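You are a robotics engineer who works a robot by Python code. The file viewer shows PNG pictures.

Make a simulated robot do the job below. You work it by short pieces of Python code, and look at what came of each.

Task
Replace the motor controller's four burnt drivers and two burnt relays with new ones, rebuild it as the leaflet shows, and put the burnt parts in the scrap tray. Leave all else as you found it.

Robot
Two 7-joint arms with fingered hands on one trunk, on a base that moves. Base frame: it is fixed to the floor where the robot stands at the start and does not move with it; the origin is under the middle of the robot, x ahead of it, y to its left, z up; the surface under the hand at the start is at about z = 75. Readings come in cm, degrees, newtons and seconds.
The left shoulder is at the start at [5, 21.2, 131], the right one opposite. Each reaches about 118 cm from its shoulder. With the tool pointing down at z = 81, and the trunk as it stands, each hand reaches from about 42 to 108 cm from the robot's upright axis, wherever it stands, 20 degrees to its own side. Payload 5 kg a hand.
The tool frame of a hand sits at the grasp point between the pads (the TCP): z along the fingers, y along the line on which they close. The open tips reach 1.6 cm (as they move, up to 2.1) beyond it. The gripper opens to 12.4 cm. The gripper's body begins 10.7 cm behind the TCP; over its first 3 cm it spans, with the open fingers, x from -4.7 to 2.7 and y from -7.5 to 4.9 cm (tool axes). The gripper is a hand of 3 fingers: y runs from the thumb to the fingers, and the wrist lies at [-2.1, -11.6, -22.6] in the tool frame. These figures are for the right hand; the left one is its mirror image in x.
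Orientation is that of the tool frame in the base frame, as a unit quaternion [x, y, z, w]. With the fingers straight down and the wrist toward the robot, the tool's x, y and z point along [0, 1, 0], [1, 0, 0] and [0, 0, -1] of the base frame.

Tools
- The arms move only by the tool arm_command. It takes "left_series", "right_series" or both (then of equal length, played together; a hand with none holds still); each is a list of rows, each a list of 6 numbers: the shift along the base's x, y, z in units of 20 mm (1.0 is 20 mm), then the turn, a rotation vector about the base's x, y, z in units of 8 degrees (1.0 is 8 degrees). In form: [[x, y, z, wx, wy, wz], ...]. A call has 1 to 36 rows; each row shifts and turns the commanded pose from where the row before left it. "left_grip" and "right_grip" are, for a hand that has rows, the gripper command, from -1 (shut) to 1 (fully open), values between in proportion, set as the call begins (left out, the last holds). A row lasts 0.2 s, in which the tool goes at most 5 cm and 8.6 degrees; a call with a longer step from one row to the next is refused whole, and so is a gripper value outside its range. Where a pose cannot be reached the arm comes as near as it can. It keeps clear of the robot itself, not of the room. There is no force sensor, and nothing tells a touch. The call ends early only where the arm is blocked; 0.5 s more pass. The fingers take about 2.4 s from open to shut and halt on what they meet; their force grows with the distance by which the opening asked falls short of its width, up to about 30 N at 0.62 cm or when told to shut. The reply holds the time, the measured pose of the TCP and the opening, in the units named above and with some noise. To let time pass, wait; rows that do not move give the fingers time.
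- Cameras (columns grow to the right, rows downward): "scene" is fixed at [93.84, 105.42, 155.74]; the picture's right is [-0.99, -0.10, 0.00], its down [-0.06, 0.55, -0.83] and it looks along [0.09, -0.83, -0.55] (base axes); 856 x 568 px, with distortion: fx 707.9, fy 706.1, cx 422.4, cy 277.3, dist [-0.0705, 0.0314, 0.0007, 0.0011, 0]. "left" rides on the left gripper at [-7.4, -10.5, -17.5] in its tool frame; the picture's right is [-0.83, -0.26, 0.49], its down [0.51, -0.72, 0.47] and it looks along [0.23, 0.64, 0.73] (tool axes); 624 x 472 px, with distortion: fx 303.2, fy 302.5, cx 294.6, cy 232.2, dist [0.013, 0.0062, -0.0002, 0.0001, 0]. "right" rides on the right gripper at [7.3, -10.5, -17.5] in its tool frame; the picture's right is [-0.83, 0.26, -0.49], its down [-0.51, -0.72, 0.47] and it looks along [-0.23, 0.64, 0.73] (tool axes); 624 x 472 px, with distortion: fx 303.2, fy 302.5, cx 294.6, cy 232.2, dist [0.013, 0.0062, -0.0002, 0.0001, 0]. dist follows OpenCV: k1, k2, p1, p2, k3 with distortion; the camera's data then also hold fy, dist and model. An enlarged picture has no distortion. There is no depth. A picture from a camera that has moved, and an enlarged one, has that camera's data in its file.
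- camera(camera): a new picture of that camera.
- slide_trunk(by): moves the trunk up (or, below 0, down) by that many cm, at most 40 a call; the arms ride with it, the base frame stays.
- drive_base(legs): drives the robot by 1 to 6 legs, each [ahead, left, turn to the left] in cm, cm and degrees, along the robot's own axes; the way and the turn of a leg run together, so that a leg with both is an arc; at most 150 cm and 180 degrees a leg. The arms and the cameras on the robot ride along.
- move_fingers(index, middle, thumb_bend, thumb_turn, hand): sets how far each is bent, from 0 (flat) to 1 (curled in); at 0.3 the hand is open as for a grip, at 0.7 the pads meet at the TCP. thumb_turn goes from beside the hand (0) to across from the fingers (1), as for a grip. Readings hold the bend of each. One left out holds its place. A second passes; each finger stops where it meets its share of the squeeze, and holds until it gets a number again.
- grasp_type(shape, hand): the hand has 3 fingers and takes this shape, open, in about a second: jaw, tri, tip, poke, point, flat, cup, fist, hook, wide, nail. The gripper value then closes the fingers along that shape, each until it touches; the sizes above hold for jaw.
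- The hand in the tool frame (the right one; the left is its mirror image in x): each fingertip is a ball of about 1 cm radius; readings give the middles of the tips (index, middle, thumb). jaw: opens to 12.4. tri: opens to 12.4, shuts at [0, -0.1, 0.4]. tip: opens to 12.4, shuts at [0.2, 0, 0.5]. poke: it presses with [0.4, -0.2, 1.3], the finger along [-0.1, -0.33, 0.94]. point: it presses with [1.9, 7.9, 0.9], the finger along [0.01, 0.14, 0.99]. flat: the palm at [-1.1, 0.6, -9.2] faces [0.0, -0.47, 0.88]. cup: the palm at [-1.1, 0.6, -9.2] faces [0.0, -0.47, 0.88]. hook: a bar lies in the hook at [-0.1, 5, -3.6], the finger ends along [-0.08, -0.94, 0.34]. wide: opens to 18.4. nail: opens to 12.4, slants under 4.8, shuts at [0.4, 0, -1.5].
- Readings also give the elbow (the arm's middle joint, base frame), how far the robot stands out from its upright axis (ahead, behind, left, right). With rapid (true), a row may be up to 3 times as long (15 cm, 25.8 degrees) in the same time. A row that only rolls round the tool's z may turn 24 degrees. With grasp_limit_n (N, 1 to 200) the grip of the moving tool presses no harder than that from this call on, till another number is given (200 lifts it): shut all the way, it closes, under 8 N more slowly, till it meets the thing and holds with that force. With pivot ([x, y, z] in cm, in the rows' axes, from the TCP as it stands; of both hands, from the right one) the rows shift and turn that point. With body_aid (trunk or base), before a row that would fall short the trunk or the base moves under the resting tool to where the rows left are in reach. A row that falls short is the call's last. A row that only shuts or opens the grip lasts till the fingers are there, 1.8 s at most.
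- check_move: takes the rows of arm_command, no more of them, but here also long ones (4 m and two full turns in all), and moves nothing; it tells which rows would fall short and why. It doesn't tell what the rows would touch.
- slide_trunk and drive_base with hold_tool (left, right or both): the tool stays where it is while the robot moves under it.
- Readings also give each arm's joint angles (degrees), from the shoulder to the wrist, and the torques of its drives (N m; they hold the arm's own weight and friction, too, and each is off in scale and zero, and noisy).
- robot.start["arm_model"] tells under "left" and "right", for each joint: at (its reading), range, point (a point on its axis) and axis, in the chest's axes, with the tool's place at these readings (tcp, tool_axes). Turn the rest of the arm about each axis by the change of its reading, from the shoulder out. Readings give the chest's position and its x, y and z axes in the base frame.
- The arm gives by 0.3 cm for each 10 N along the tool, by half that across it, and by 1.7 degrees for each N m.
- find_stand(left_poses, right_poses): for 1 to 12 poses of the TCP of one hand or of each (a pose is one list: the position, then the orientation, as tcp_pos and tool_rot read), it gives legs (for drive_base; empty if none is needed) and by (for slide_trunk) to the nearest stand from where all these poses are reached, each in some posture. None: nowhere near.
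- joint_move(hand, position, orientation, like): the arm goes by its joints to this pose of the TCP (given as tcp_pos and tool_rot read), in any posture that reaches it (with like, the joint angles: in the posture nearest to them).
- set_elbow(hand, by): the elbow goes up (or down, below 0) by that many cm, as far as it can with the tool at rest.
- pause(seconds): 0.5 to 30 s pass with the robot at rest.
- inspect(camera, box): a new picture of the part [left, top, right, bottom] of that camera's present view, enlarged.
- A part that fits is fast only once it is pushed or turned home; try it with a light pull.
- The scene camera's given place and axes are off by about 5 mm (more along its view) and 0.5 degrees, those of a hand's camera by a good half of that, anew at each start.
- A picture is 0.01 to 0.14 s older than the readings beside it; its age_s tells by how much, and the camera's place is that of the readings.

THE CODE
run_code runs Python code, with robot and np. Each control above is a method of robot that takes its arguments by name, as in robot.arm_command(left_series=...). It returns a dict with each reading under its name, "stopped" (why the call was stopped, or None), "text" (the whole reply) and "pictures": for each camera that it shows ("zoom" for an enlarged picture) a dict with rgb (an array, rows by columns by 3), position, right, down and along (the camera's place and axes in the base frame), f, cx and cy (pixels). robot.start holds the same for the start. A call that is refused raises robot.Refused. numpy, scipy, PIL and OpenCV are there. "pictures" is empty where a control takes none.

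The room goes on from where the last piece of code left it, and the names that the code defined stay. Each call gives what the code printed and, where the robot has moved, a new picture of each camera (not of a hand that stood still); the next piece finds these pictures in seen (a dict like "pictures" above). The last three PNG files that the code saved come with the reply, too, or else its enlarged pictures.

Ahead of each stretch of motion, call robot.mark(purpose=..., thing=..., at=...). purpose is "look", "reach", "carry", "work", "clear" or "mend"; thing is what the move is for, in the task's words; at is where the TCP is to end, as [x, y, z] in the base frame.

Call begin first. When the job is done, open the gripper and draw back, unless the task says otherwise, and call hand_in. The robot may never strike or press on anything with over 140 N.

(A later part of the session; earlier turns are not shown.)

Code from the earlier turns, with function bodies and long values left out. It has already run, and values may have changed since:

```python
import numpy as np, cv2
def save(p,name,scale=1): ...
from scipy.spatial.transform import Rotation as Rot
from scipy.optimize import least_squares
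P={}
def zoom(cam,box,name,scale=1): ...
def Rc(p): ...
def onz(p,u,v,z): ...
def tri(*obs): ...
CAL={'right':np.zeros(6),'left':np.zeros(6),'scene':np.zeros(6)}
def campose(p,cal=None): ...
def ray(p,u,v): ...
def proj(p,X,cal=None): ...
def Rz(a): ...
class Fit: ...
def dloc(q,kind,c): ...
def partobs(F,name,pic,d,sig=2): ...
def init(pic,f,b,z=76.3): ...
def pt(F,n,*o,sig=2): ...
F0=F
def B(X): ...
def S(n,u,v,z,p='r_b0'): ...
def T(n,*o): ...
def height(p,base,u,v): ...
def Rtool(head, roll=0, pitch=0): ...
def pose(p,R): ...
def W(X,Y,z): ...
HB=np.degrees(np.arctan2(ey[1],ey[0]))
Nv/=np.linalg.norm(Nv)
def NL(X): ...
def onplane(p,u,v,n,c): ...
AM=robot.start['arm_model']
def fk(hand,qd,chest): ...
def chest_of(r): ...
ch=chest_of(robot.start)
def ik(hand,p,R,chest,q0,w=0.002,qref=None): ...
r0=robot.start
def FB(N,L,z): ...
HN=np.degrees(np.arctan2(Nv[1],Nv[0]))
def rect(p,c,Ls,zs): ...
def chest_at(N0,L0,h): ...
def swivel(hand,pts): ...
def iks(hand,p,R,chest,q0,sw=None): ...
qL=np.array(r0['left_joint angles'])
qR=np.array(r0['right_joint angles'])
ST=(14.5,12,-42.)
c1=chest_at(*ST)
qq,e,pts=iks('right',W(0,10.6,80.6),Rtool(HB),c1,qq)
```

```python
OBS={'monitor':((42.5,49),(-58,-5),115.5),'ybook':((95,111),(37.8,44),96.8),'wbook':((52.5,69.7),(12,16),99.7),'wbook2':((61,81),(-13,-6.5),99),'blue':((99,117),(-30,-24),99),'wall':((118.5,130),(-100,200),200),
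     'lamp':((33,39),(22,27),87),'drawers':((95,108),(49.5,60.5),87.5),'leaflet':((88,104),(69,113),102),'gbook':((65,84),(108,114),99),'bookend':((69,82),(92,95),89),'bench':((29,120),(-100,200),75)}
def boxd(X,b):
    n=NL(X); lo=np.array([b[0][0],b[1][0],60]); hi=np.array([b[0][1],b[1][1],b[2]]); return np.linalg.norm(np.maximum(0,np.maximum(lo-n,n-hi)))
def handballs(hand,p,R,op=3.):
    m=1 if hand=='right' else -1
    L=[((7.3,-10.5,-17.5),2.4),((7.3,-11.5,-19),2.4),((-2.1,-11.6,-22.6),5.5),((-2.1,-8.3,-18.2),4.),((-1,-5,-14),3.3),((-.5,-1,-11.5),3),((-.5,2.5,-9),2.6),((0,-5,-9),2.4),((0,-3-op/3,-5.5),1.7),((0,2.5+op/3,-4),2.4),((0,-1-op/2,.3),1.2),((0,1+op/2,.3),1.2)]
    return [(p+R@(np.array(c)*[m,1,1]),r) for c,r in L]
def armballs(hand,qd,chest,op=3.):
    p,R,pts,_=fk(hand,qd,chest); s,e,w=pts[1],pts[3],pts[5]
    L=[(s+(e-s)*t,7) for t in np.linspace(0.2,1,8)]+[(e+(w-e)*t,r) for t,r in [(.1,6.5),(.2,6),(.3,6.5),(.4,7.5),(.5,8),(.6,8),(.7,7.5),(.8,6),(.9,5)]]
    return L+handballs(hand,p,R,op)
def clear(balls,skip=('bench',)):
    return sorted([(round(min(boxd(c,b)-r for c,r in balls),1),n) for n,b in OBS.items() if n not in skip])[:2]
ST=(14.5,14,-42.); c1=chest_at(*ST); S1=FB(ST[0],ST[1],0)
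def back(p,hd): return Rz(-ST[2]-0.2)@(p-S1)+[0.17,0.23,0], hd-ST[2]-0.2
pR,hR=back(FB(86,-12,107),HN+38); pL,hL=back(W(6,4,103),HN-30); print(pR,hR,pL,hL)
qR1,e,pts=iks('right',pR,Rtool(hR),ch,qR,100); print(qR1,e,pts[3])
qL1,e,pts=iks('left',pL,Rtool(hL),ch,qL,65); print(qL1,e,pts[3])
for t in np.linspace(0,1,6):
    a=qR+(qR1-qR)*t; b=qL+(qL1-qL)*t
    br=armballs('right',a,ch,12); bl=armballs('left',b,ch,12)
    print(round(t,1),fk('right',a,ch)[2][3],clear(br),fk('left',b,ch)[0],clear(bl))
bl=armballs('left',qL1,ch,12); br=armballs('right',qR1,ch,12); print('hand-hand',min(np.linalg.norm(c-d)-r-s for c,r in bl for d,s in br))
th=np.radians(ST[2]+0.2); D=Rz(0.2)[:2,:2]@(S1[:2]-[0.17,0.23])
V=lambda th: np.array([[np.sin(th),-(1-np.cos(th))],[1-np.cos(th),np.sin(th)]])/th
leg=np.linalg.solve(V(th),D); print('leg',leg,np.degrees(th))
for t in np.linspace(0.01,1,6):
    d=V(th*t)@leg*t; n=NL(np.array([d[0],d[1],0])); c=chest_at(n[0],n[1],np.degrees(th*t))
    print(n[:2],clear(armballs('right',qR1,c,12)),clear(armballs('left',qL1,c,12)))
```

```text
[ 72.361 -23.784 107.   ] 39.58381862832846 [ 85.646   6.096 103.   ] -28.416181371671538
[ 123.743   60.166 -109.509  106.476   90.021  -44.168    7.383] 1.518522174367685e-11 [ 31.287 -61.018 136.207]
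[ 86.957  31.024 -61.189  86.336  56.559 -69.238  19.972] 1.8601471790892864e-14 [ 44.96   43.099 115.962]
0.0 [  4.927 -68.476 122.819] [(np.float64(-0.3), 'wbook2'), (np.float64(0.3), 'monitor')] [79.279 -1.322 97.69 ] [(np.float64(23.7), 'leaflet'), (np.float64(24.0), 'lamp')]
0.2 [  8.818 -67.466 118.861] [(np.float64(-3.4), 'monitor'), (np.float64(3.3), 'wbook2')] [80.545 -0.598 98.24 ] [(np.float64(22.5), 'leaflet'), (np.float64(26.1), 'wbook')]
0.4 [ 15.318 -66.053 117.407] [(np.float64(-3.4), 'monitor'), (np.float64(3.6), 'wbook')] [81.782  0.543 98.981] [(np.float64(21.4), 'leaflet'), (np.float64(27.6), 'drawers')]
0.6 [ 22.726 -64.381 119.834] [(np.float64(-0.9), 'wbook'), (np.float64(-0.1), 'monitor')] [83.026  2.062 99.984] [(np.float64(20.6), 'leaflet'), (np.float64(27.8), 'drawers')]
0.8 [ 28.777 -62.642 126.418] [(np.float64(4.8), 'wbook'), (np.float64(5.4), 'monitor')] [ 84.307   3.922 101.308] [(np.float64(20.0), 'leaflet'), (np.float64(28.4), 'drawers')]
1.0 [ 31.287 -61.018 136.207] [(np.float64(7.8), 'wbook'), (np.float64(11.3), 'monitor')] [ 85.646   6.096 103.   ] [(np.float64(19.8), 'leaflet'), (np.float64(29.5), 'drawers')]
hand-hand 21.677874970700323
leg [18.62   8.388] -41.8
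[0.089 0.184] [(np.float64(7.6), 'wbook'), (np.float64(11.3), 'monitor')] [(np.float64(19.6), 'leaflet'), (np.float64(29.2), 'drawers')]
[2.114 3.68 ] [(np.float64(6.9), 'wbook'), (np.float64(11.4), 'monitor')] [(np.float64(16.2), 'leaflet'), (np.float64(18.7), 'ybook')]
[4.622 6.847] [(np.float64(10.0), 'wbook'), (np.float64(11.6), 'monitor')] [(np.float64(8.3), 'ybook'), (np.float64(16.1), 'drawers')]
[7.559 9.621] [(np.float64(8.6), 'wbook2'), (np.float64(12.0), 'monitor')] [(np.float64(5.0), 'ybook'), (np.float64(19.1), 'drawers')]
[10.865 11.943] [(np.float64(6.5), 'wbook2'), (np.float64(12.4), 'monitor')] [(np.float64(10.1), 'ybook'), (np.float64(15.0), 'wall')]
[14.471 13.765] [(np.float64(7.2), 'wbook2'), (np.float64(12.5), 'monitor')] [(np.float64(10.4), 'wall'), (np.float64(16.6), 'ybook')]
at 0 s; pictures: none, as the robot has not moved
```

```python
LOG=[]
def upd(r,show=True,hands=('left',)):
    global last
    last=r; LOG.append({k:v for k,v in r.items() if k!='pictures'})
    if show:
        print('t',r.get('t'),'stopped',r.get('stopped'),'| chest',r.get('chest position'),r.get('robot x, y, heading'))
        for h in hands:
            print(' ',h,r[h+'_tcp_pos'],r[h+'_tool_rot'],'w',r[h+'_grip_width'],r[h+'_shape'],'bend',r[h+'_bend'],'\n   tips',np.array(r[h+'_fingertips']).tolist(),'\n   q',r[h+'_joint angles'],'elbow',r[h+'_elbow'],'\n   tq',r[h+'_joint torques'])
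    return r
robot.mark(purpose='clear',thing='monitor',at=[60.0,-57.7,100.2])
r=upd(robot.set_elbow(hand='right',by=13),hands=('right',)); print(r['text'][:300])
def simpinv(hand,q,chest,poses):
    out=[]
    for p,R in poses:
        for it in range(6):
            pp,RR,pts,axs=fk(hand,q,chest)
            J=np.vstack([np.cross(axs,pp-pts).T,axs.T*30]); e=np.concatenate([p-pp,Rot.from_matrix(R@RR.T).as_rotvec()*30])
            q=q+np.degrees(J.T@np.linalg.solve(J@J.T+1.0*np.eye(6),e))
        out.append(q.copy())
    return out
def lin(p0,R0,p1,R1,n):
    rv=Rot.from_matrix(R1@R0.T).as_rotvec()
    return [(p0+(p1-p0)*t,Rot.from_rotvec(rv*t).as_matrix()@R0) for t in np.linspace(0,1,n+1)[1:]]
def meas(h,r=None):
    r=r or last; return np.array(r[h+'_tcp_pos'],float),Rot.from_quat(r[h+'_tool_rot']).as_matrix()
ch=chest_of(last)
for h,p,hd in (('right',pR,hR),('left',pL,hL)):
    for qq in simpinv(h,np.array(last[h+'_joint angles']),ch,lin(*meas(h),p,Rtool(hd),12))[1::2]: print(h,np.round(qq),fk(h,qq,ch)[2][3],clear(armballs(h,qq,ch,12)))
```

```text
t 2.9 stopped None | chest [3.15, 0.04, 131.63] [0.18, 0.23, -0.2]
  right [60.03, -57.68, 100.14] [0.707, 0.707, 0.0, 0.0] w 12.35 jaw bend [0.3, 0.3, 0.3, 0.97] 
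   tips [[0.93, 7.11, 0.36], [-1.53, 7.14, 0.54], [-0.08, -7.23, 0.22]] 
   q [-39.9, 85.8, 51.0, 110.0, 71.3, -47.6, 22.9] elbow [5.53, -69.3, 129.11] 
   tq [21.69, 18.61, 26.14, 0.85, -0.08, 0.55, -0.39]
t: 2.9
left_tcp_pos: [79.44, -1.34, 97.98]
left_tool_rot: [0.707, 0.707, 0.0, 0.001]
left_grip_width: 12.34
left_shape: jaw
left_bend: [0.3, 0.3, 0.3, 0.97]
left_fingertips: [[-0.9, 7.07, 0.38], [1.63, 7.25, 0.51], [-0.01, -7.24, 0.17]]
left_joint angles: [68.7, 16.0, -46.2, 96.3, 19.6, -92.9, 46.1]
right [-40.  91.  51. 112.  74. -46.  22.] [  9.181 -68.925 130.744] [(np.float64(1.4), 'wbook2'), (np.float64(8.3), 'monitor')]
right [-40.  97.  50. 112.  76. -44.  21.] [ 13.348 -68.331 133.083] [(np.float64(6.4), 'wbook2'), (np.float64(9.9), 'monitor')]
right [-41. 103.  51. 112.  80. -42.  19.] [ 17.86  -67.137 135.467] [(np.float64(7.0), 'wbook'), (np.float64(11.3), 'monitor')]
right [-42. 109.  52. 111.  84. -40.  17.] [ 22.517 -65.293 137.688] [(np.float64(4.2), 'wbook'), (np.float64(12.2), 'monitor')]
right [-44. 116.  54. 109.  89. -38.  12.] [ 27.135 -62.83  139.558] [(np.float64(4.7), 'wbook'), (np.float64(13.1), 'monitor')]
right [-46. 123.  56. 106.  95. -38.   7.] [ 31.573 -59.833 140.905] [(np.float64(7.8), 'wbook'), (np.float64(13.5), 'monitor')]
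left [ 70.  17. -45.  95.  24. -90.  41.] [ 42.221  33.126 103.083] [(np.float64(22.7), 'leaflet'), (np.float64(26.0), 'lamp')]
left [ 71.  19. -44.  94.  28. -88.  35.] [ 42.465  34.295 103.948] [(np.float64(21.9), 'leaflet'), (np.float64(27.9), 'lamp')]
left [ 72.  20. -43.  93.  32. -85.  30.] [ 42.731  35.328 104.853] [(np.float64(21.2), 'leaflet'), (np.float64(28.8), 'drawers')]
left [ 73.  21. -42.  91.  36. -83.  24.] [ 43.028  36.214 105.796] [(np.float64(20.6), 'leaflet'), (np.float64(29.0), 'drawers')]
left [ 74.  22. -42.  89.  40. -82.  17.] [ 43.369  36.94  106.776] [(np.float64(20.1), 'leaflet'), (np.float64(29.2), 'drawers')]
left [ 75.  23. -41.  86.  45. -80.  11.] [ 43.764  37.496 107.794] [(np.float64(19.8), 'leaflet'), (np.float64(29.5), 'drawers')]
at 3 s; pictures: scene
```

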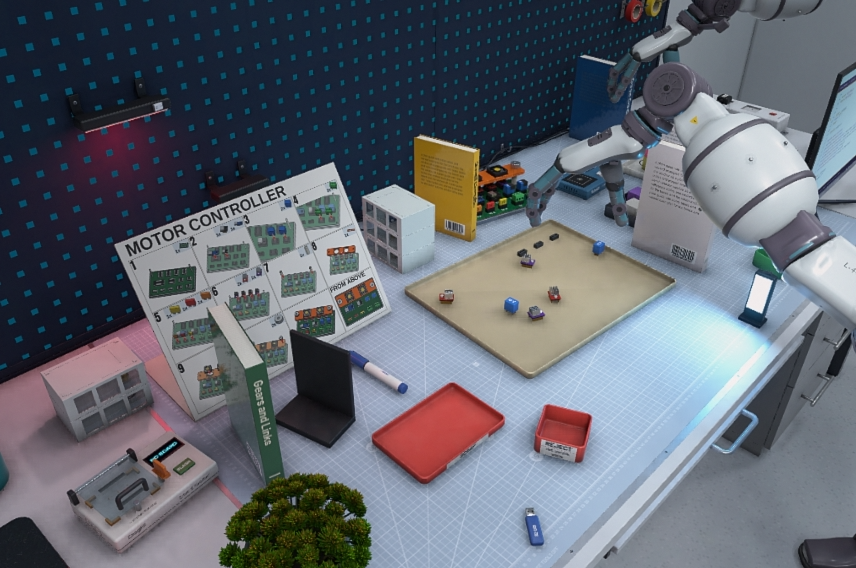

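```python
from scipy.spatial.transform import Slerp
CMD={'left':(np.array([79.3,-1.35,97.96]),Rtool(0)),'right':(np.array([60.03,-57.68,100.16]),Rtool(0))}
def dense(start,wps,rad=3.):
    # polyline of poses with rounded corners
    ps=[np.array(start[0],float)]+[np.array(w[0],float) for w in wps]; Rs=[start[1]]+[w[1] for w in wps]
    rv=[Rot.from_matrix(Rs[i+1]@Rs[i].T).as_rotvec() for i in range(len(wps))]
    ln=[max(np.linalg.norm(ps[i+1]-ps[i]),np.degrees(np.linalg.norm(rv[i]))*.5,1e-6) for i in range(len(wps))]
    s=np.concatenate([[0],np.cumsum(ln)]); rr=[0]+[min(rad,ln[i]/2,ln[i+1]/2) for i in range(len(wps)-1)]+[0]
    def frac(x,i):
        a,b,ra,rb=s[i],s[i+1],rr[i],rr[i+1]
        def ramp(y,r): return np.where(y<=-r,0,np.where(y>=r,y,(y+r)**2/(4*max(r,1e-9))))
        return (ramp(x-a,ra)-ramp(x-b,rb))/(b-a)
    xs=np.linspace(0,s[-1],400); fr=np.array([frac(xs,i) for i in range(len(wps))])
    P_=ps[0]+fr.T@np.diff(ps,axis=0); R_=Rot.from_matrix(np.repeat(Rs[0][None],len(xs),0))
    for i in range(len(wps)): R_=Rot.from_rotvec(fr[i][:,None]*rv[i])*R_
    return P_,R_
def timed(P_,R_,v,w,n=None,ease=2.5):
    d=np.maximum(np.linalg.norm(np.diff(P_,axis=0),axis=1)/v,np.degrees((R_[1:]*R_[:-1].inv()).magnitude())/w)+1e-9
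    s=np.concatenate([[0],np.cumsum(d)]); n=n or max(2,int(np.ceil(s[-1]+min(ease-1,s[-1]))))
    k=np.arange(n)+.5; vel=np.minimum(1,np.minimum(k+.5,n-k+.5)/ease); t=np.cumsum(vel)/vel.sum()*s[-1]; t[-1]=s[-1]
    pp=np.array([np.interp(t,s,P_[:,i]) for i in range(3)]).T; RR=Slerp(s,R_)(t)
    return [(pp[i],RR[i].as_matrix()) for i in range(n)]
def torows(start,poses):
    rows=[]; p,R=start
    for p1,R1 in poses:
        rows.append([float(x) for x in np.concatenate([(p1-p)/2,np.degrees(Rot.from_matrix(R1@R.T).as_rotvec())/8])]); p,R=p1,R1
    return rows
def plan(h,wps,v=4.,w=7.5,rad=3.,n=None): return timed(*dense(CMD[h],wps,rad),v,w,n)
def preview(h,poses,op=3.,step=2):
    c=chest_of(last); qs=simpinv(h,np.array(last[h+'_joint angles']),c,poses)
    cl=[clear(armballs(h,qq,c,op))[0] for qq in qs]; i=int(np.argmin([x[0] for x in cl]))
    print('rows',len(poses),'min clearance',cl[i],'at row',i,'final q',np.round(qs[-1]),'elbow',NL(fk(h,qs[-1],c)[2][3]),'min j4',round(min(x[3] for x in qs)),'max|j6|',round(max(abs(x[5]) for x in qs)))
def run(h,poses,grip=None,show=True,**kw):
    a={h+'_series':torows(CMD[h],poses)}
    if grip is not None: a[h+'_grip']=float(grip)
    r=robot.arm_command(**a,**kw); CMD[h]=poses[-1]; upd(r,show,(h,))
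    p,R=meas(h); print('  err',np.round(p-CMD[h][0],2),np.round(np.degrees(Rot.from_matrix(R@CMD[h][1].T).as_rotvec()),2),'' if r['stopped'] is None else r['stopped'])
    return r
pr=plan('right',[(np.array([61,-52,107.]),Rtool(5)),(pR,Rtool(hR))]); pl=plan('left',[(pL,Rtool(hL))],n=len(pr))
preview('right',pr,12); preview('left',pl,12)
robot.mark(purpose='reach',thing='motor controller',at=[float(x) for x in W(6,4,103)])
r=upd(robot.arm_command(left_series=torows(CMD['left'],pl),right_series=torows(CMD['right'],pr)),hands=('left','right'))
CMD['left']=pl[-1];CMD['right']=pr[-1]; print(CMD['left'][0],CMD['right'][0])
for t in np.linspace(0.01,1,6):
    d=V(th*t)@leg*t; n=NL(np.array([d[0],d[1],0])); c=chest_at(n[0],n[1],np.degrees(th*t))
    print(n[:2],clear(armballs('right',last['right_joint angles'],c,12)),clear(armballs('left',last['left_joint angles'],c,12)))
```

```text
rows 12 min clearance (np.float64(0.8), 'wbook2') at row 0 final q [-46. 122.  57. 106.  95. -38.   7.] elbow [ 62.789 -25.404 140.561] min j4 106 max|j6| 53
rows 12 min clearance (np.float64(19.8), 'leaflet') at row 10 final q [ 75.  23. -41.  86.  45. -80.  11.] elbow [  9.209  56.888 107.793] min j4 86 max|j6| 93
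t 5.7 stopped None | chest [3.19, 0.08, 131.46] [0.17, 0.23, -0.2]
  left [85.71, 6.18, 102.85] [0.859, 0.513, 0.0, 0.0] w 12.34 jaw bend [0.3, 0.3, 0.3, 0.97] 
   tips [[-0.9, 7.07, 0.38], [1.63, 7.25, 0.51], [-0.01, -7.24, 0.17]] 
   q [75.7, 22.7, -40.7, 86.5, 44.7, -80.4, 10.8] elbow [43.96, 37.79, 107.42] 
   tq [48.64, 4.38, 15.93, 10.7, -0.42, 0.32, 0.06]
  right [72.44, -23.76, 107.07] [0.425, 0.905, -0.002, -0.002] w 12.36 jaw bend [0.3, 0.3, 0.3, 0.97] 
   tips [[0.93, 7.11, 0.36], [-1.53, 7.14, 0.54], [-0.08, -7.23, 0.22]] 
   q [-45.8, 122.5, 57.1, 106.3, 95.1, -38.3, 6.5] elbow [31.7, -59.64, 140.52] 
   tq [42.28, 10.28, 23.29, -4.03, -0.02, 0.4, -0.46]
[ 85.646   6.096 103.   ] [ 72.361 -23.784 107.   ]
[0.089 0.184] [(np.float64(8.0), 'wbook'), (np.float64(13.5), 'monitor')] [(np.float64(19.6), 'leaflet'), (np.float64(29.4), 'drawers')]
[2.114 3.68 ] [(np.float64(7.5), 'wbook'), (np.float64(13.9), 'monitor')] [(np.float64(16.3), 'leaflet'), (np.float64(18.9), 'ybook')]
[4.622 6.847] [(np.float64(10.5), 'wbook'), (np.float64(14.2), 'monitor')] [(np.float64(8.6), 'ybook'), (np.float64(16.6), 'drawers')]
[7.559 9.621] [(np.float64(9.1), 'wbook2'), (np.float64(14.5), 'monitor')] [(np.float64(5.5), 'ybook'), (np.float64(19.6), 'drawers')]
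[10.865 11.943] [(np.float64(7.1), 'wbook2'), (np.float64(15.2), 'monitor')] [(np.float64(10.4), 'ybook'), (np.float64(14.9), 'wall')]
[14.471 13.765] [(np.float64(7.7), 'wbook2'), (np.float64(15.4), 'monitor')] [(np.float64(10.3), 'wall'), (np.float64(16.8), 'ybook')]
at 6 s; pictures: scene, right, left
```

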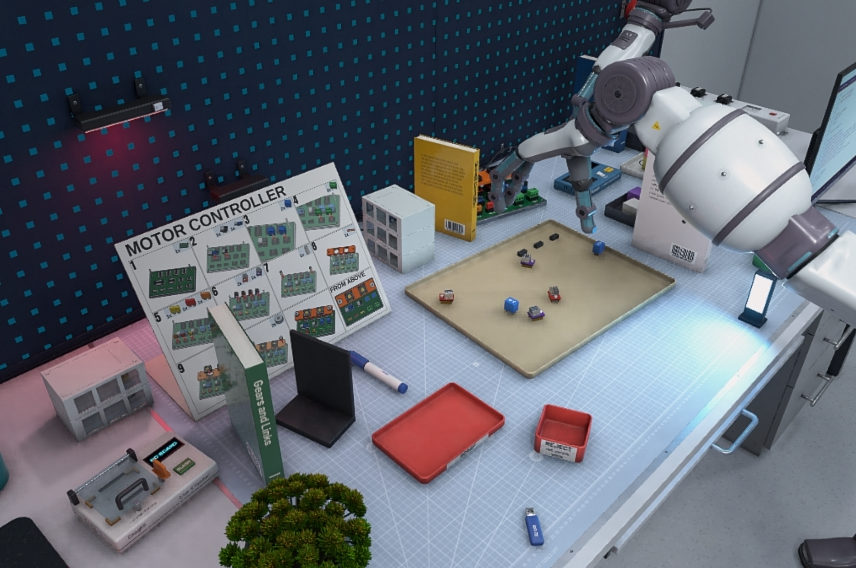

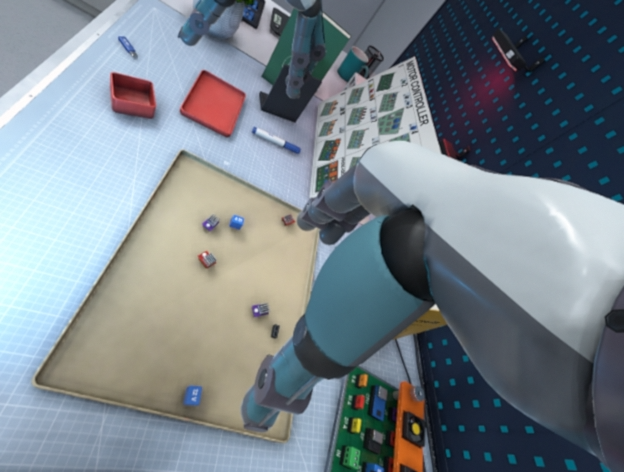

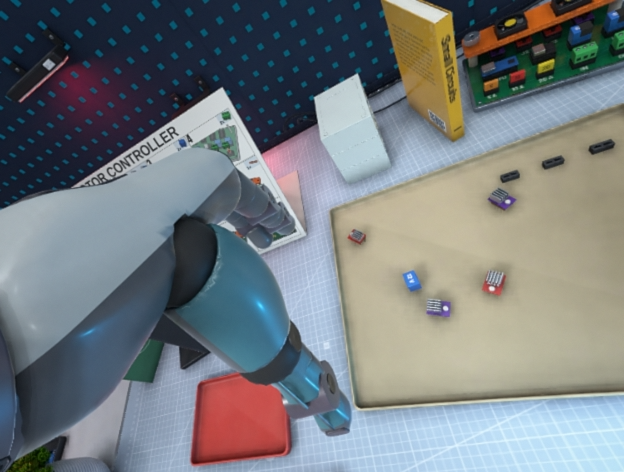

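```python
zoom('left',[395,255,515,330],'l1_a',1.5); zoom('left',[460,0,624,120],'l1_b',2); zoom('right',[180,195,310,335],'r1_a',2)
_=zoom('left',[310,195,414,273],'l1_c',1.5);_=zoom('left',[465,160,569,238],'l1_d',1.5);_=zoom('right',[150,355,254,433],'r1_b',1.5);_=zoom('right',[320,360,450,472],'r1_c',2)
save(P['l1_a'],'x1.png',1.5);save(P['l1_b'],'x2.png',2);save(P['r1_a'],'x3.png',2)
```

```text
at 6 s; pictures: x1.png, x2.png, x3.png
```

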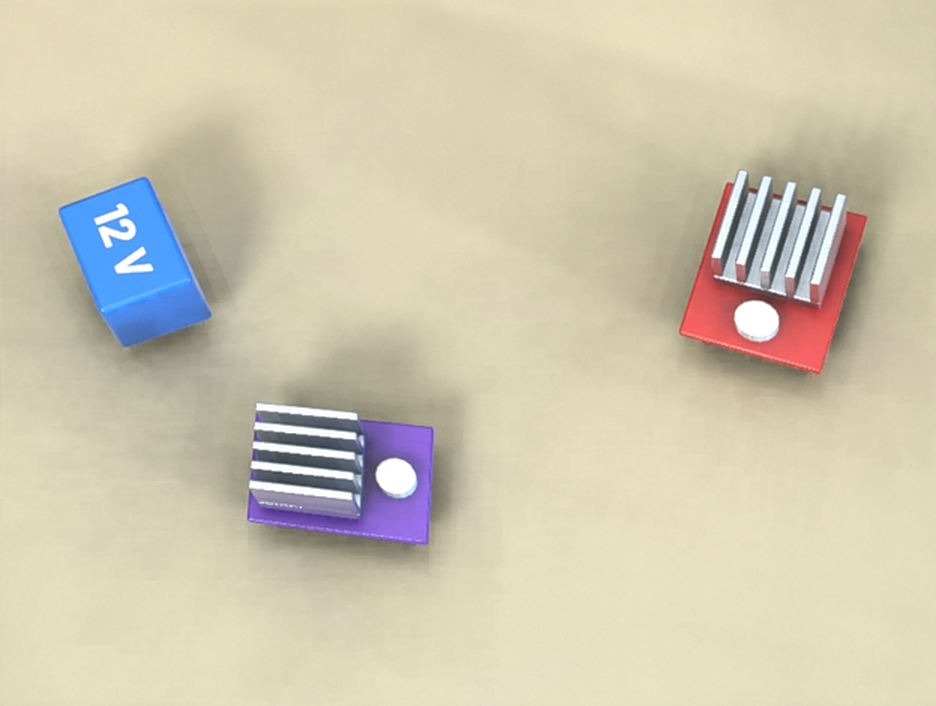

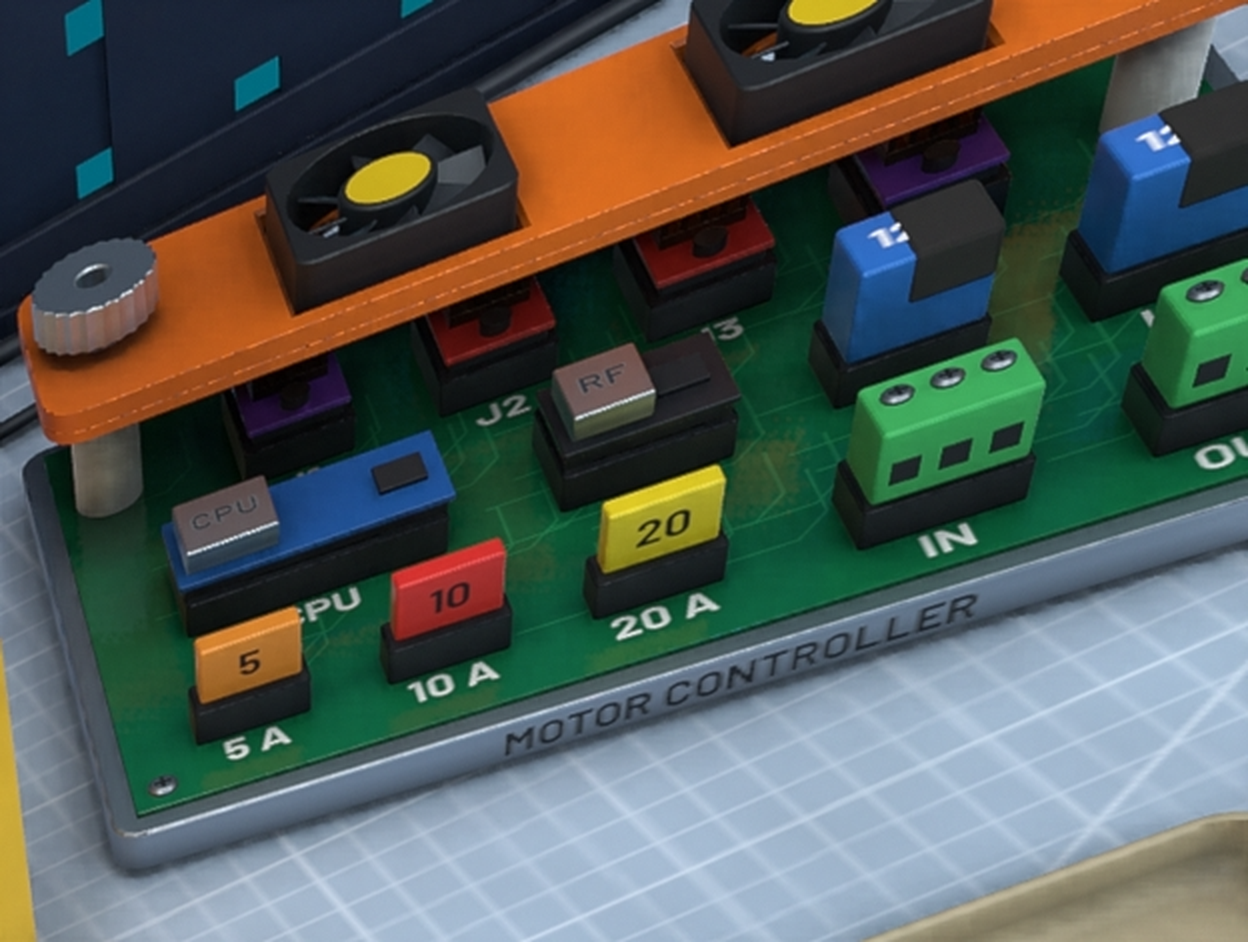

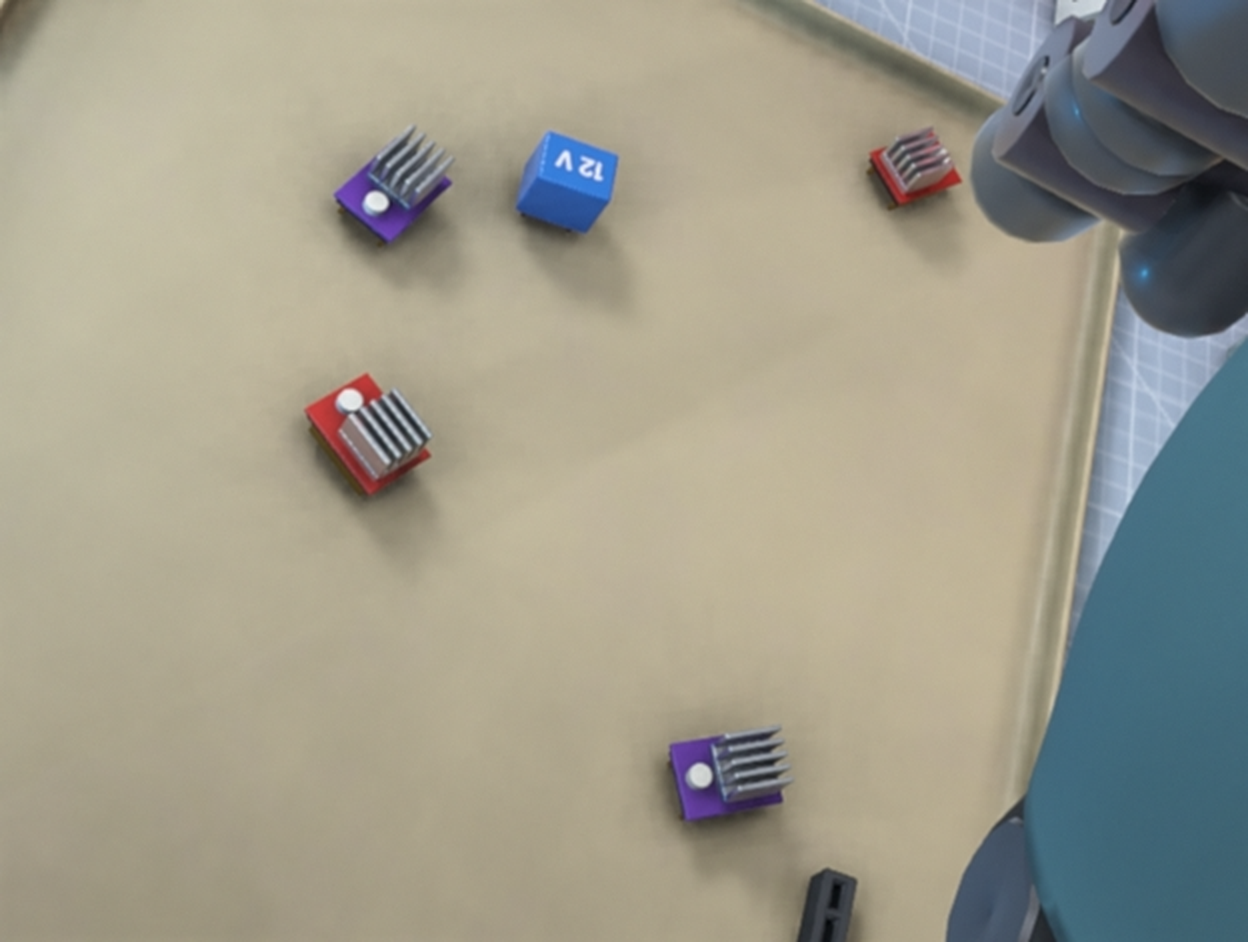

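```python
F=F0
partobs(F,'R2','l1_a',dict(pcb_FL=(680,333),pcb_FR=(819,372),pcb_BR=(867,215),pcb_BL=(726,183),tr=(757,319),hs_BL=(739,170),hs_BR=(847,195),hs_FR=(820,283),hs_FL=(712,257)))
partobs(F,'P1','l1_a',dict(pcb_FL=(428,543),pcb_FR=(434,427),pcb_BL=(248,520),tr=(395,476),hs_BR=(257,402),hs_FR=(358,412),hs_BL=(250,489),hs_FL=(352,500)))
partobs(F,'Ka','l1_a',dict(rt_BL=(149,176),rt_BR=(193,277),rt_FR=(100,312),rt_FL=(58,208),rb_BR=(212,318),rb_FR=(124,348)),3)
partobs(F,'P1','r1_a',dict(pcb_FL=(335,194),pcb_FR=(387,242),pcb_BR=(452,182),tr=(376,202)))
partobs(F,'R2','r1_a',dict(pcb_FL=(368,374),pcb_FR=(305,410),pcb_BR=(369,494),pcb_BL=(430,455),tr=(350,400)))
partobs(F,'P2','r1_a',dict(pcb_FL=(670,744),pcb_FR=(685,820),pcb_BR=(783,802),tr=(700,775)))
partobs(F,'Ka','r1_a',dict(rt_FR=(550,130),rt_FL=(619,154),rt_BL=(610,202),rt_BR=(538,177)),3)
F.add('R1',[101.6,-6.6,95.]);F.add('Kb',[71,-27.6,-125.])
partobs(F,'R1','l_p3',dict(pcb_FL=(460,264),pcb_FR=(370,322),pcb_BR=(430,420),pcb_BL=(524,361),tr=(419,300)))
partobs(F,'R1','s_p3',dict(pcb_FR=(356,397),pcb_FL=(353,454),pcb_BL=(485,456),pcb_BR=(486,402),tr=(378,412),pin_FL=(367,487),pin_BL=(469,489),hs_FR=(404,358),hs_BR=(478,360)))
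partobs(F,'R1','r1_a',dict(pcb_BR=(869,154),pcb_BL=(898,205),pcb_FL=(961,181)))
partobs(F,'Kb','r_p3',dict(rt_FL=(133,275),rt_BL=(288,257),rt_BR=(346,376),rt_FR=(193,399),rb_BR=(360,461),rb_FR=(212,483)),3)
for n,o in dict(scFL=(162,784),five=(248,662),RF=(602,381),CPU=(225,513),scIN=(947,376)).items(): F.ob('l1_b',lambda q,n=n:q[n],o,2)
pt(F,'nutL',('l1_b',93,275),('r_b0',698,83)); pt(F,'fanL',('l1_b',388,177),('r_b0',744,260))
for k in ('l1_a','l1_b','r1_a'): pass
q=F.solve()
for k in CAL: CAL[k]=q['cal_'+k].copy()
robot.mark(purpose='reach',thing='motor controller',at=[float(x) for x in W(6,4,103)])
r=upd(robot.drive_base(legs=[[float(leg[0]),float(leg[1]),float(np.degrees(th))]]),hands=('left','right'))
print(NL(np.array(r['robot x, y, heading'])),r['stands out'])
```

```text
cal_right [-0.005  0.054  0.014 -0.178 -0.004  0.225] +- [0.13  0.131 0.118 0.122 0.11  0.059]
cal_left [-0.338  0.089 -0.139 -0.174  0.162  0.181] +- [0.105 0.085 0.118 0.078 0.091 0.048]
cal_scene [-0.059  0.651 -0.863  0.188  0.55   0.252] +- [0.229 0.22  0.257 0.073 0.088 0.103]
zt 74.929 +- 0.154
pw 1.974 +- 0.01
pl 2.796 +- 0.011
ph 1.107 +- 0.025
sw 1.468 +- 0.01
sl 1.587 +- 0.011
sy 0.396 +- 0.008
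sh 2.368 +- 0.026
ty -0.911 +- 0.012
th 1.446 +- 0.03
px 0.726 +- 0.025
pinl 2.216 +- 0.035
rw 2.135 +- 0.02
rd 1.658 +- 0.017
rh 2.685 +- 0.034
rb 0.738 +- 0.038
rpx 0.74 +- 0.046
rpl 0.968 +- 0.103
R2 [  81.14    -9.368 -166.387] +- [0.022 0.026 0.219]
P1 [ 84.782  -2.784 -62.61 ] +- [0.021 0.028 0.25 ]
P2 [  86.184  -21.213 -104.174] +- [0.026 0.022 0.317]
Ka [  89.499   -4.108 -215.976] +- [0.025 0.028 0.464]
nutR [ 89.281 -58.481  81.803] +- [0.076 0.064 0.164]
fanR [ 93.793 -55.102  81.273] +- [0.074 0.06  0.164]
scIN [ 88.533 -47.813  78.556] +- [0.059 0.051 0.16 ]
scFL [ 98.435 -38.358  76.069] +- [0.064 0.046 0.167]
five [ 97.626 -40.418  77.647] +- [0.055 0.042 0.16 ]
RF [ 94.631 -48.512  77.961] +- [0.063 0.054 0.163]
CPU [100.131 -44.334  78.036] +- [0.073 0.053 0.168]
R1 [102.083  -6.232  93.607] +- [0.038 0.031 0.581]
Kb [  70.969  -27.635 -124.763] +- [0.043 0.048 0.691]
nutL [104.329 -47.117  81.836] +- [0.083 0.062 0.169]
fanL [ 99.827 -50.531  81.296] +- [0.079 0.061 0.168]
rms 3.7262051507926333
  out s_p1 [563. 716.] [9.156 5.929]
  out s_p1 [652. 696.] [1.333 6.501]
  out s_p3 [356. 397.] [-2.182 54.362]
  out s_p3 [353. 454.] [  3.652 -55.183]
  out s_p3 [485. 456.] [  0.302 -53.598]
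  out s_p3 [486. 402.] [-1.996 53.036]
  out s_p3 [367. 487.] [  1.983 -39.347]
  out s_p3 [469. 489.] [  1.655 -38.481]
  out s_p3 [404. 358.] [-2.389 39.798]
  out s_p3 [478. 360.] [-2.217 39.864]
t 8.4 stopped None | chest [22.74, -1.07, 131.52] [20.19, 0.93, -41.3]
  left [88.69, -50.73, 102.79] [0.984, 0.177, -0.001, 0.0] w 12.34 jaw bend [0.3, 0.3, 0.3, 0.97] 
   tips [[-0.9, 7.07, 0.38], [1.63, 7.25, 0.51], [-0.01, -7.24, 0.17]] 
   q [75.7, 22.7, -40.7, 86.5, 44.7, -80.4, 10.8] elbow [77.7, 0.69, 107.65] 
   tq [49.6, 4.63, 15.76, 10.53, -0.27, 0.22, 0.01]
  right [58.89, -64.58, 106.98] [0.718, 0.696, 0.0, -0.001] w 12.36 jaw bend [0.3, 0.3, 0.3, 0.97] 
   tips [[0.93, 7.11, 0.36], [-1.53, 7.14, 0.54], [-0.08, -7.23, 0.22]] 
   q [-45.8, 122.4, 57.0, 106.5, 94.7, -38.1, 6.8] elbow [4.52, -64.85, 140.75] 
   tq [42.16, 11.05, 23.6, -4.19, 0.19, 0.31, -0.64]
[ 14.817  13.746 -41.3  ] [95.4, 26.0, 47.0, 69.3]
at 8 s; pictures: scene, right, left
```

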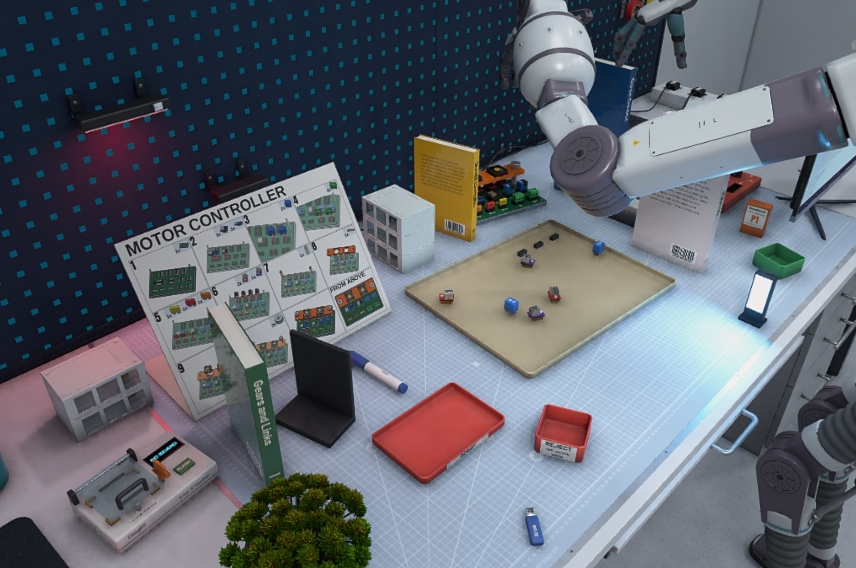

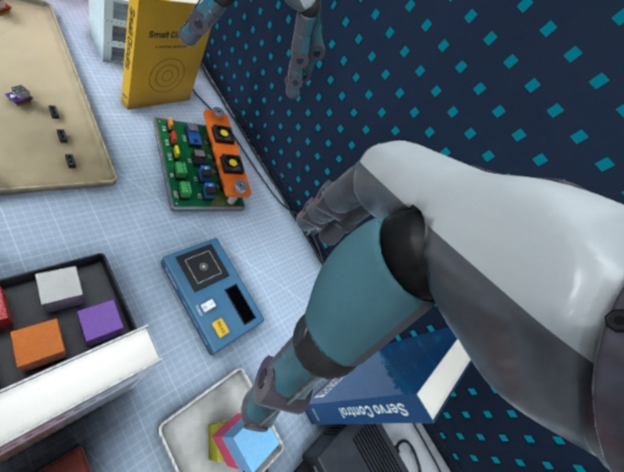

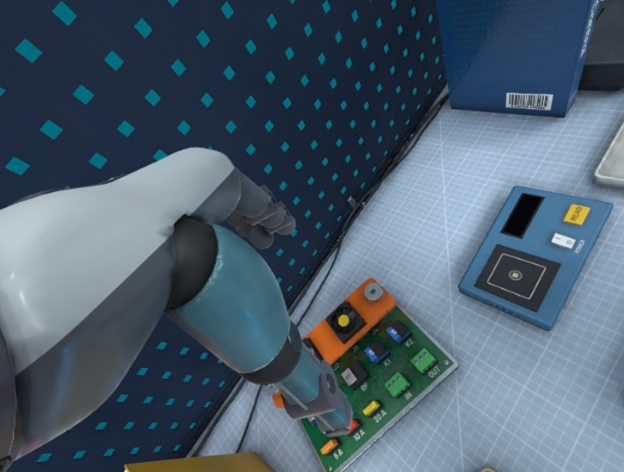

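```python
zoom('left',[315,270,465,420],'l2_a',2); zoom('right',[150,103,270,215],'r2_a',2); zoom('scene',[440,140,582,234],'s2_a',1.5)
```

```text
at 8 s; pictures: l2_a.png, r2_a.png, s2_a.png
```

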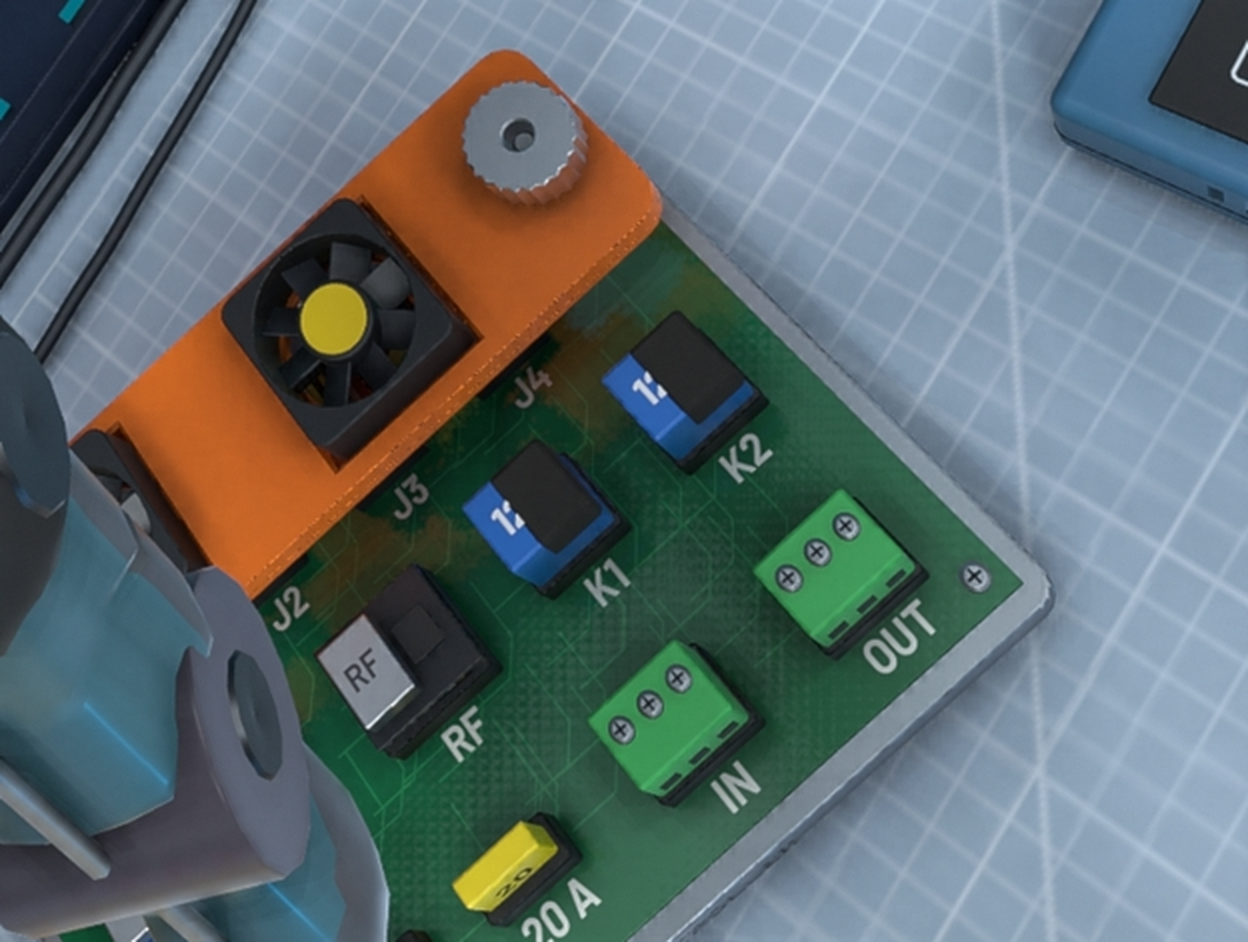

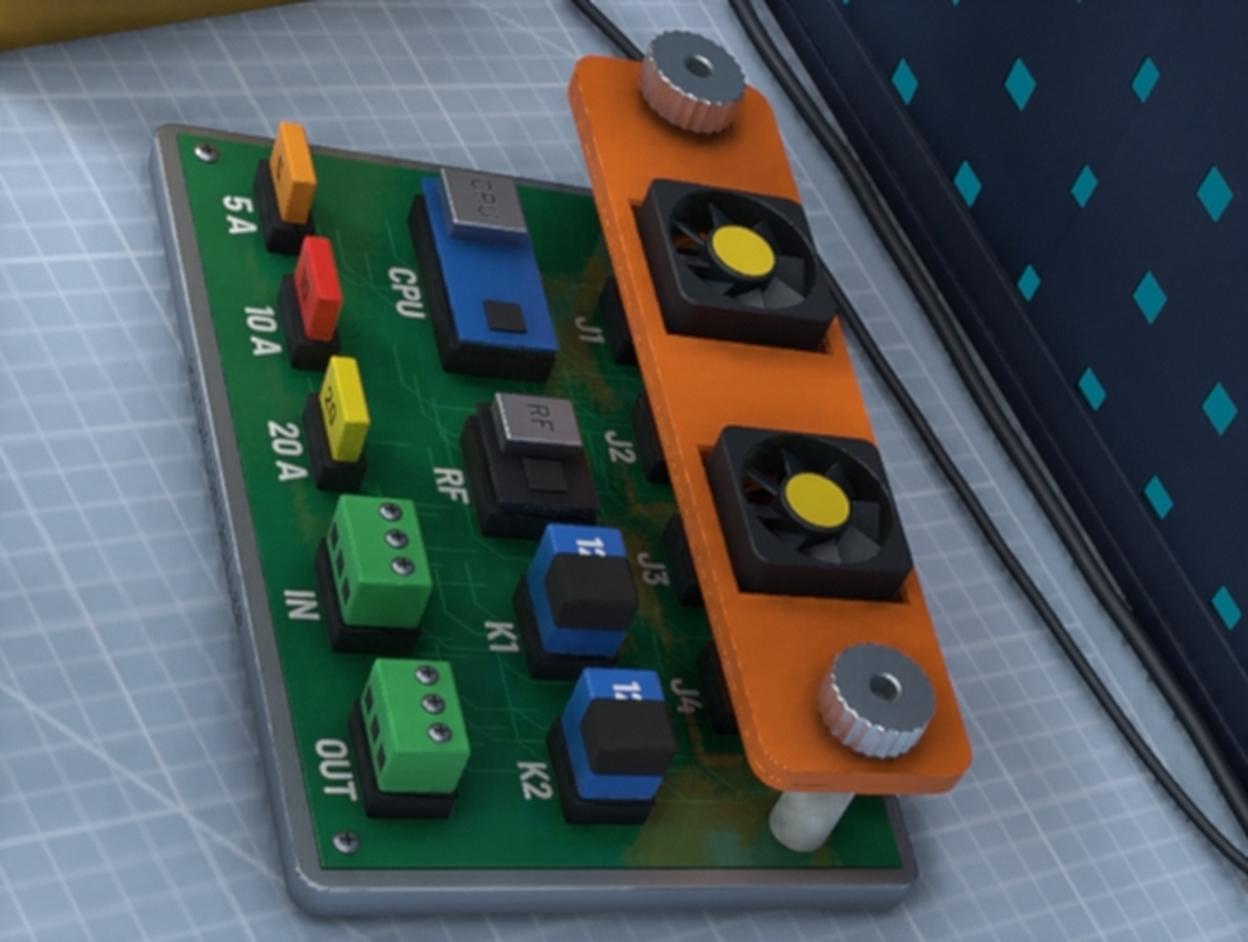

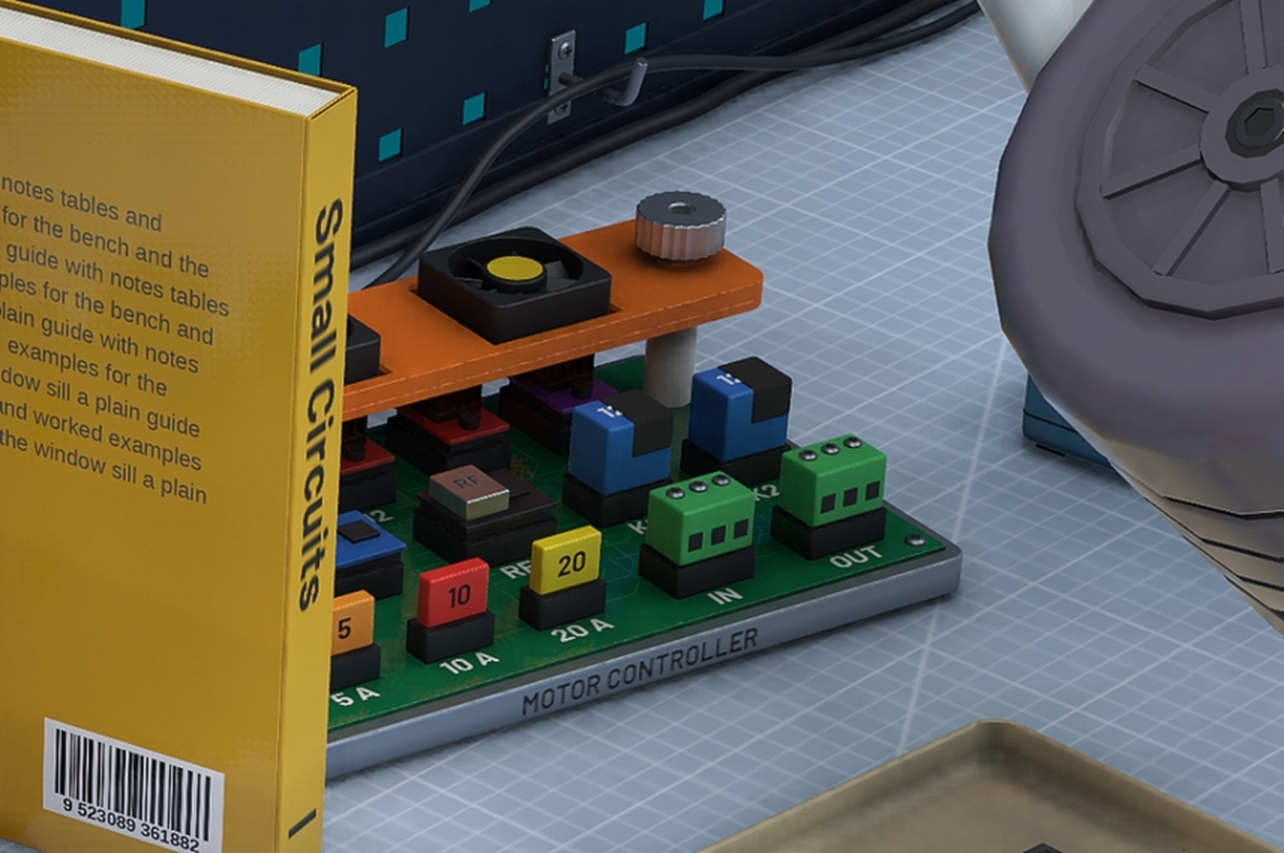

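```python
def grp(pic):
    p=P[pic]; return p['cam']+'_'+'_'.join(str(int(round(x*100))) for x in p['position'])
def solve(s,show=True,thr=3,dp=(.06,.05),only=None):
    groups={}
    for i,o in enumerate(s.obs): groups.setdefault(o[0],[]).append(i)
    if dp:
        for pic in groups:
            if P[pic]['cam']!='scene' and 'dp'+grp(pic) not in s.par: s.add('dp'+grp(pic),np.zeros(6),[dp[0]]*3+[dp[1]]*3)
    names=list(s.par); idx=np.cumsum([0]+[len(s.par[n]) for n in names])
    UV={pic:np.array([s.obs[i][2] for i in ii]) for pic,ii in groups.items()}; SGM={pic:np.array([s.obs[i][3] for i in ii])[:,None] for pic,ii in groups.items()}; G={pic:'dp'+grp(pic) for pic in groups}
    def unp(x): return {n:(x[idx[i]:idx[i+1]] if idx[i+1]-idx[i]>1 else x[idx[i]]) for i,n in enumerate(names)}
    def res(x):
        q=unp(x); out=np.zeros((len(s.obs),2))
        for pic,ii in groups.items():
            k=P[pic]['cam']; cal={k:q.get('cal_'+k,CAL[k])+q.get(G[pic],0)}
            out[ii]=(proj(pic,np.array([s.obs[i][1](q) for i in ii]),cal)-UV[pic])/SGM[pic]
        return np.concatenate([out.ravel()]+[np.atleast_1d((q[n]-m)/sg) for n,(m,sg) in s.pri.items()]+[np.atleast_1d(f(q)) for f in getattr(s,'extra',[])])
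    r=least_squares(res,np.concatenate([s.par[n] for n in names]),loss='soft_l1',f_scale=2)
    s.q=unp(r.x); sd=unp(np.sqrt(np.diag(np.linalg.pinv(r.jac.T@r.jac)))); s.sd=sd
    for n in names: s.par[n]=np.atleast_1d(s.q[n]).copy()
    e=r.fun[:2*len(s.obs)].reshape(-1,2)
    if show:
        for n in names:
            if only is None or any(n.startswith(x) for x in only): print(n,np.round(s.q[n],3),'+-',np.round(sd[n],3))
        print('rms',np.sqrt((e**2).mean()))
        for o,ee in zip(s.obs,e):
            if np.abs(ee).max()>thr: print('  out',o[0],o[2],ee*o[3])
    return s.q
Fit.solve=solve
F.obs=[o for o in F.obs if o[0]!='s_p3']
partobs(F,'R1','s_p3',dict(pcb_FL=(356,397),pcb_FR=(353,454),pcb_BR=(485,456),pcb_BL=(486,402),tr=(378,412),pin_FR=(367,487),pin_BR=(469,489),hs_FL=(404,358),hs_BL=(478,360)))
def pts_(F,pic,d,sig=2):
    for n,o in d.items(): F.ob(pic,lambda q,n=n:q[n],o,sig)
F.add('scFR',[82.3,-50.3,76.1]);F.add('scOUT',[85,-50.5,78.6])
pts_(F,'l2_a',dict(nutR=(519,134),fanR=(332,319),RF=(362,671),scIN=(650,704),scOUT=(817,551),scFR=(975,577)))
pts_(F,'r2_a',dict(nutR=(884,686),nutL=(699,65),fanR=(817,500),fanL=(743,252),RF=(538,418),CPU=(483,199),scIN=(397,539),scOUT=(433,703),scFR=(346,842),scFL=(206,153)))
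pts_(F,'s2_a',dict(nutR=(682,208),fanR=(514,268),RF=(468,482),scIN=(698,487),scOUT=(830,449),scFR=(915,540),five=(344,628)))
pts_(F,'r_b0',dict(scOUT=(479,682),scFR=(392,813)))
F.extra=[lambda q:(q['scFL'][2]-q['scFR'][2])/.02,lambda q:(q['nutL'][2]-q['nutR'][2])/.04,lambda q:(q['scIN'][2]-q['scOUT'][2])/.02]
q=F.solve()
for k in CAL: CAL[k]=q['cal_'+k].copy()
```

```text
cal_right [-0.043  0.079  0.042 -0.098  0.001  0.08 ] +- [0.136 0.131 0.124 0.12  0.116 0.091]
cal_left [-0.252 -0.072 -0.082 -0.139  0.022  0.026] +- [0.131 0.113 0.127 0.097 0.104 0.086]
cal_scene [-0.153  0.493  0.041  0.174  0.412  0.164] +- [0.281 0.22  0.403 0.071 0.093 0.08 ]
zt 75.107 +- 0.169
pw 1.972 +- 0.011
pl 2.782 +- 0.012
ph 1.056 +- 0.022
sw 1.464 +- 0.011
sl 1.58 +- 0.011
sy 0.396 +- 0.008
sh 2.307 +- 0.023
ty -0.905 +- 0.012
th 1.39 +- 0.028
px 0.769 +- 0.022
pinl 2.212 +- 0.033
rw 2.124 +- 0.02
rd 1.651 +- 0.017
rh 2.631 +- 0.032
rb 0.692 +- 0.035
rpx 0.754 +- 0.045
rpl 0.962 +- 0.102
R2 [  81.063   -9.499 -166.571] +- [0.11  0.101 0.23 ]
P1 [ 84.709  -2.957 -62.839] +- [0.118 0.112 0.262]
P2 [  86.036  -21.305 -104.344] +- [0.117 0.1   0.325]
Ka [  89.393   -4.289 -216.214] +- [0.126 0.115 0.47 ]
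nutR [ 88.99  -58.403  81.877] +- [0.14  0.124 0.169]
fanR [ 93.52  -55.057  81.355] +- [0.147 0.125 0.17 ]
scIN [ 88.325 -47.8    78.644] +- [0.131 0.111 0.169]
scFL [ 98.203 -38.428  76.127] +- [0.15  0.119 0.173]
five [ 97.371 -40.454  77.741] +- [0.146 0.12  0.172]
RF [ 94.4   -48.512  78.058] +- [0.144 0.119 0.171]
CPU [ 99.875 -44.384  78.091] +- [0.155 0.125 0.174]
R1 [101.889  -6.451  92.742] +- [0.153 0.129 0.496]
Kb [  70.88   -27.67  -124.929] +- [0.099 0.091 0.699]
nutL [104.092 -47.164  81.88 ] +- [0.167 0.133 0.17 ]
fanL [ 99.58  -50.536  81.358] +- [0.159 0.129 0.173]
scFR [ 82.312 -50.27   76.124] +- [0.123 0.108 0.173]
scOUT [ 84.802 -50.421  78.643] +- [0.127 0.11  0.169]
dpleft_6886_-865_11534 [-0.01   0.041 -0.016  0.007 -0.017 -0.063] +- [0.052 0.055 0.05  0.044 0.047 0.048]
dpright_4945_-5037_11775 [-0.035 -0.005 -0.001 -0.005  0.023  0.005] +- [0.051 0.048 0.054 0.043 0.045 0.045]
dpleft_7295_484_12038 [-0.005 -0.023 -0.003 -0.003  0.015  0.051] +- [0.05  0.051 0.05  0.043 0.045 0.047]
dpright_5968_-2473_12465 [ 0.031  0.019  0.02   0.011 -0.026  0.008] +- [0.054 0.053 0.057 0.046 0.047 0.047]
dpleft_7829_-4346_12029 [-0.004 -0.023  0.012 -0.012  0.004  0.01 ] +- [0.055 0.055 0.057 0.048 0.048 0.049]
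dpright_4873_-5692_12438 [-0.    -0.007 -0.015 -0.012  0.003 -0.007] +- [0.051 0.05  0.057 0.043 0.044 0.047]
rms 0.549787180745858
  out s_p1 [563. 716.] [8.615 6.555]
  out s_p1 [652. 696.] [0.959 7.165]
at 8 s; pictures: none, as the robot has not moved
```

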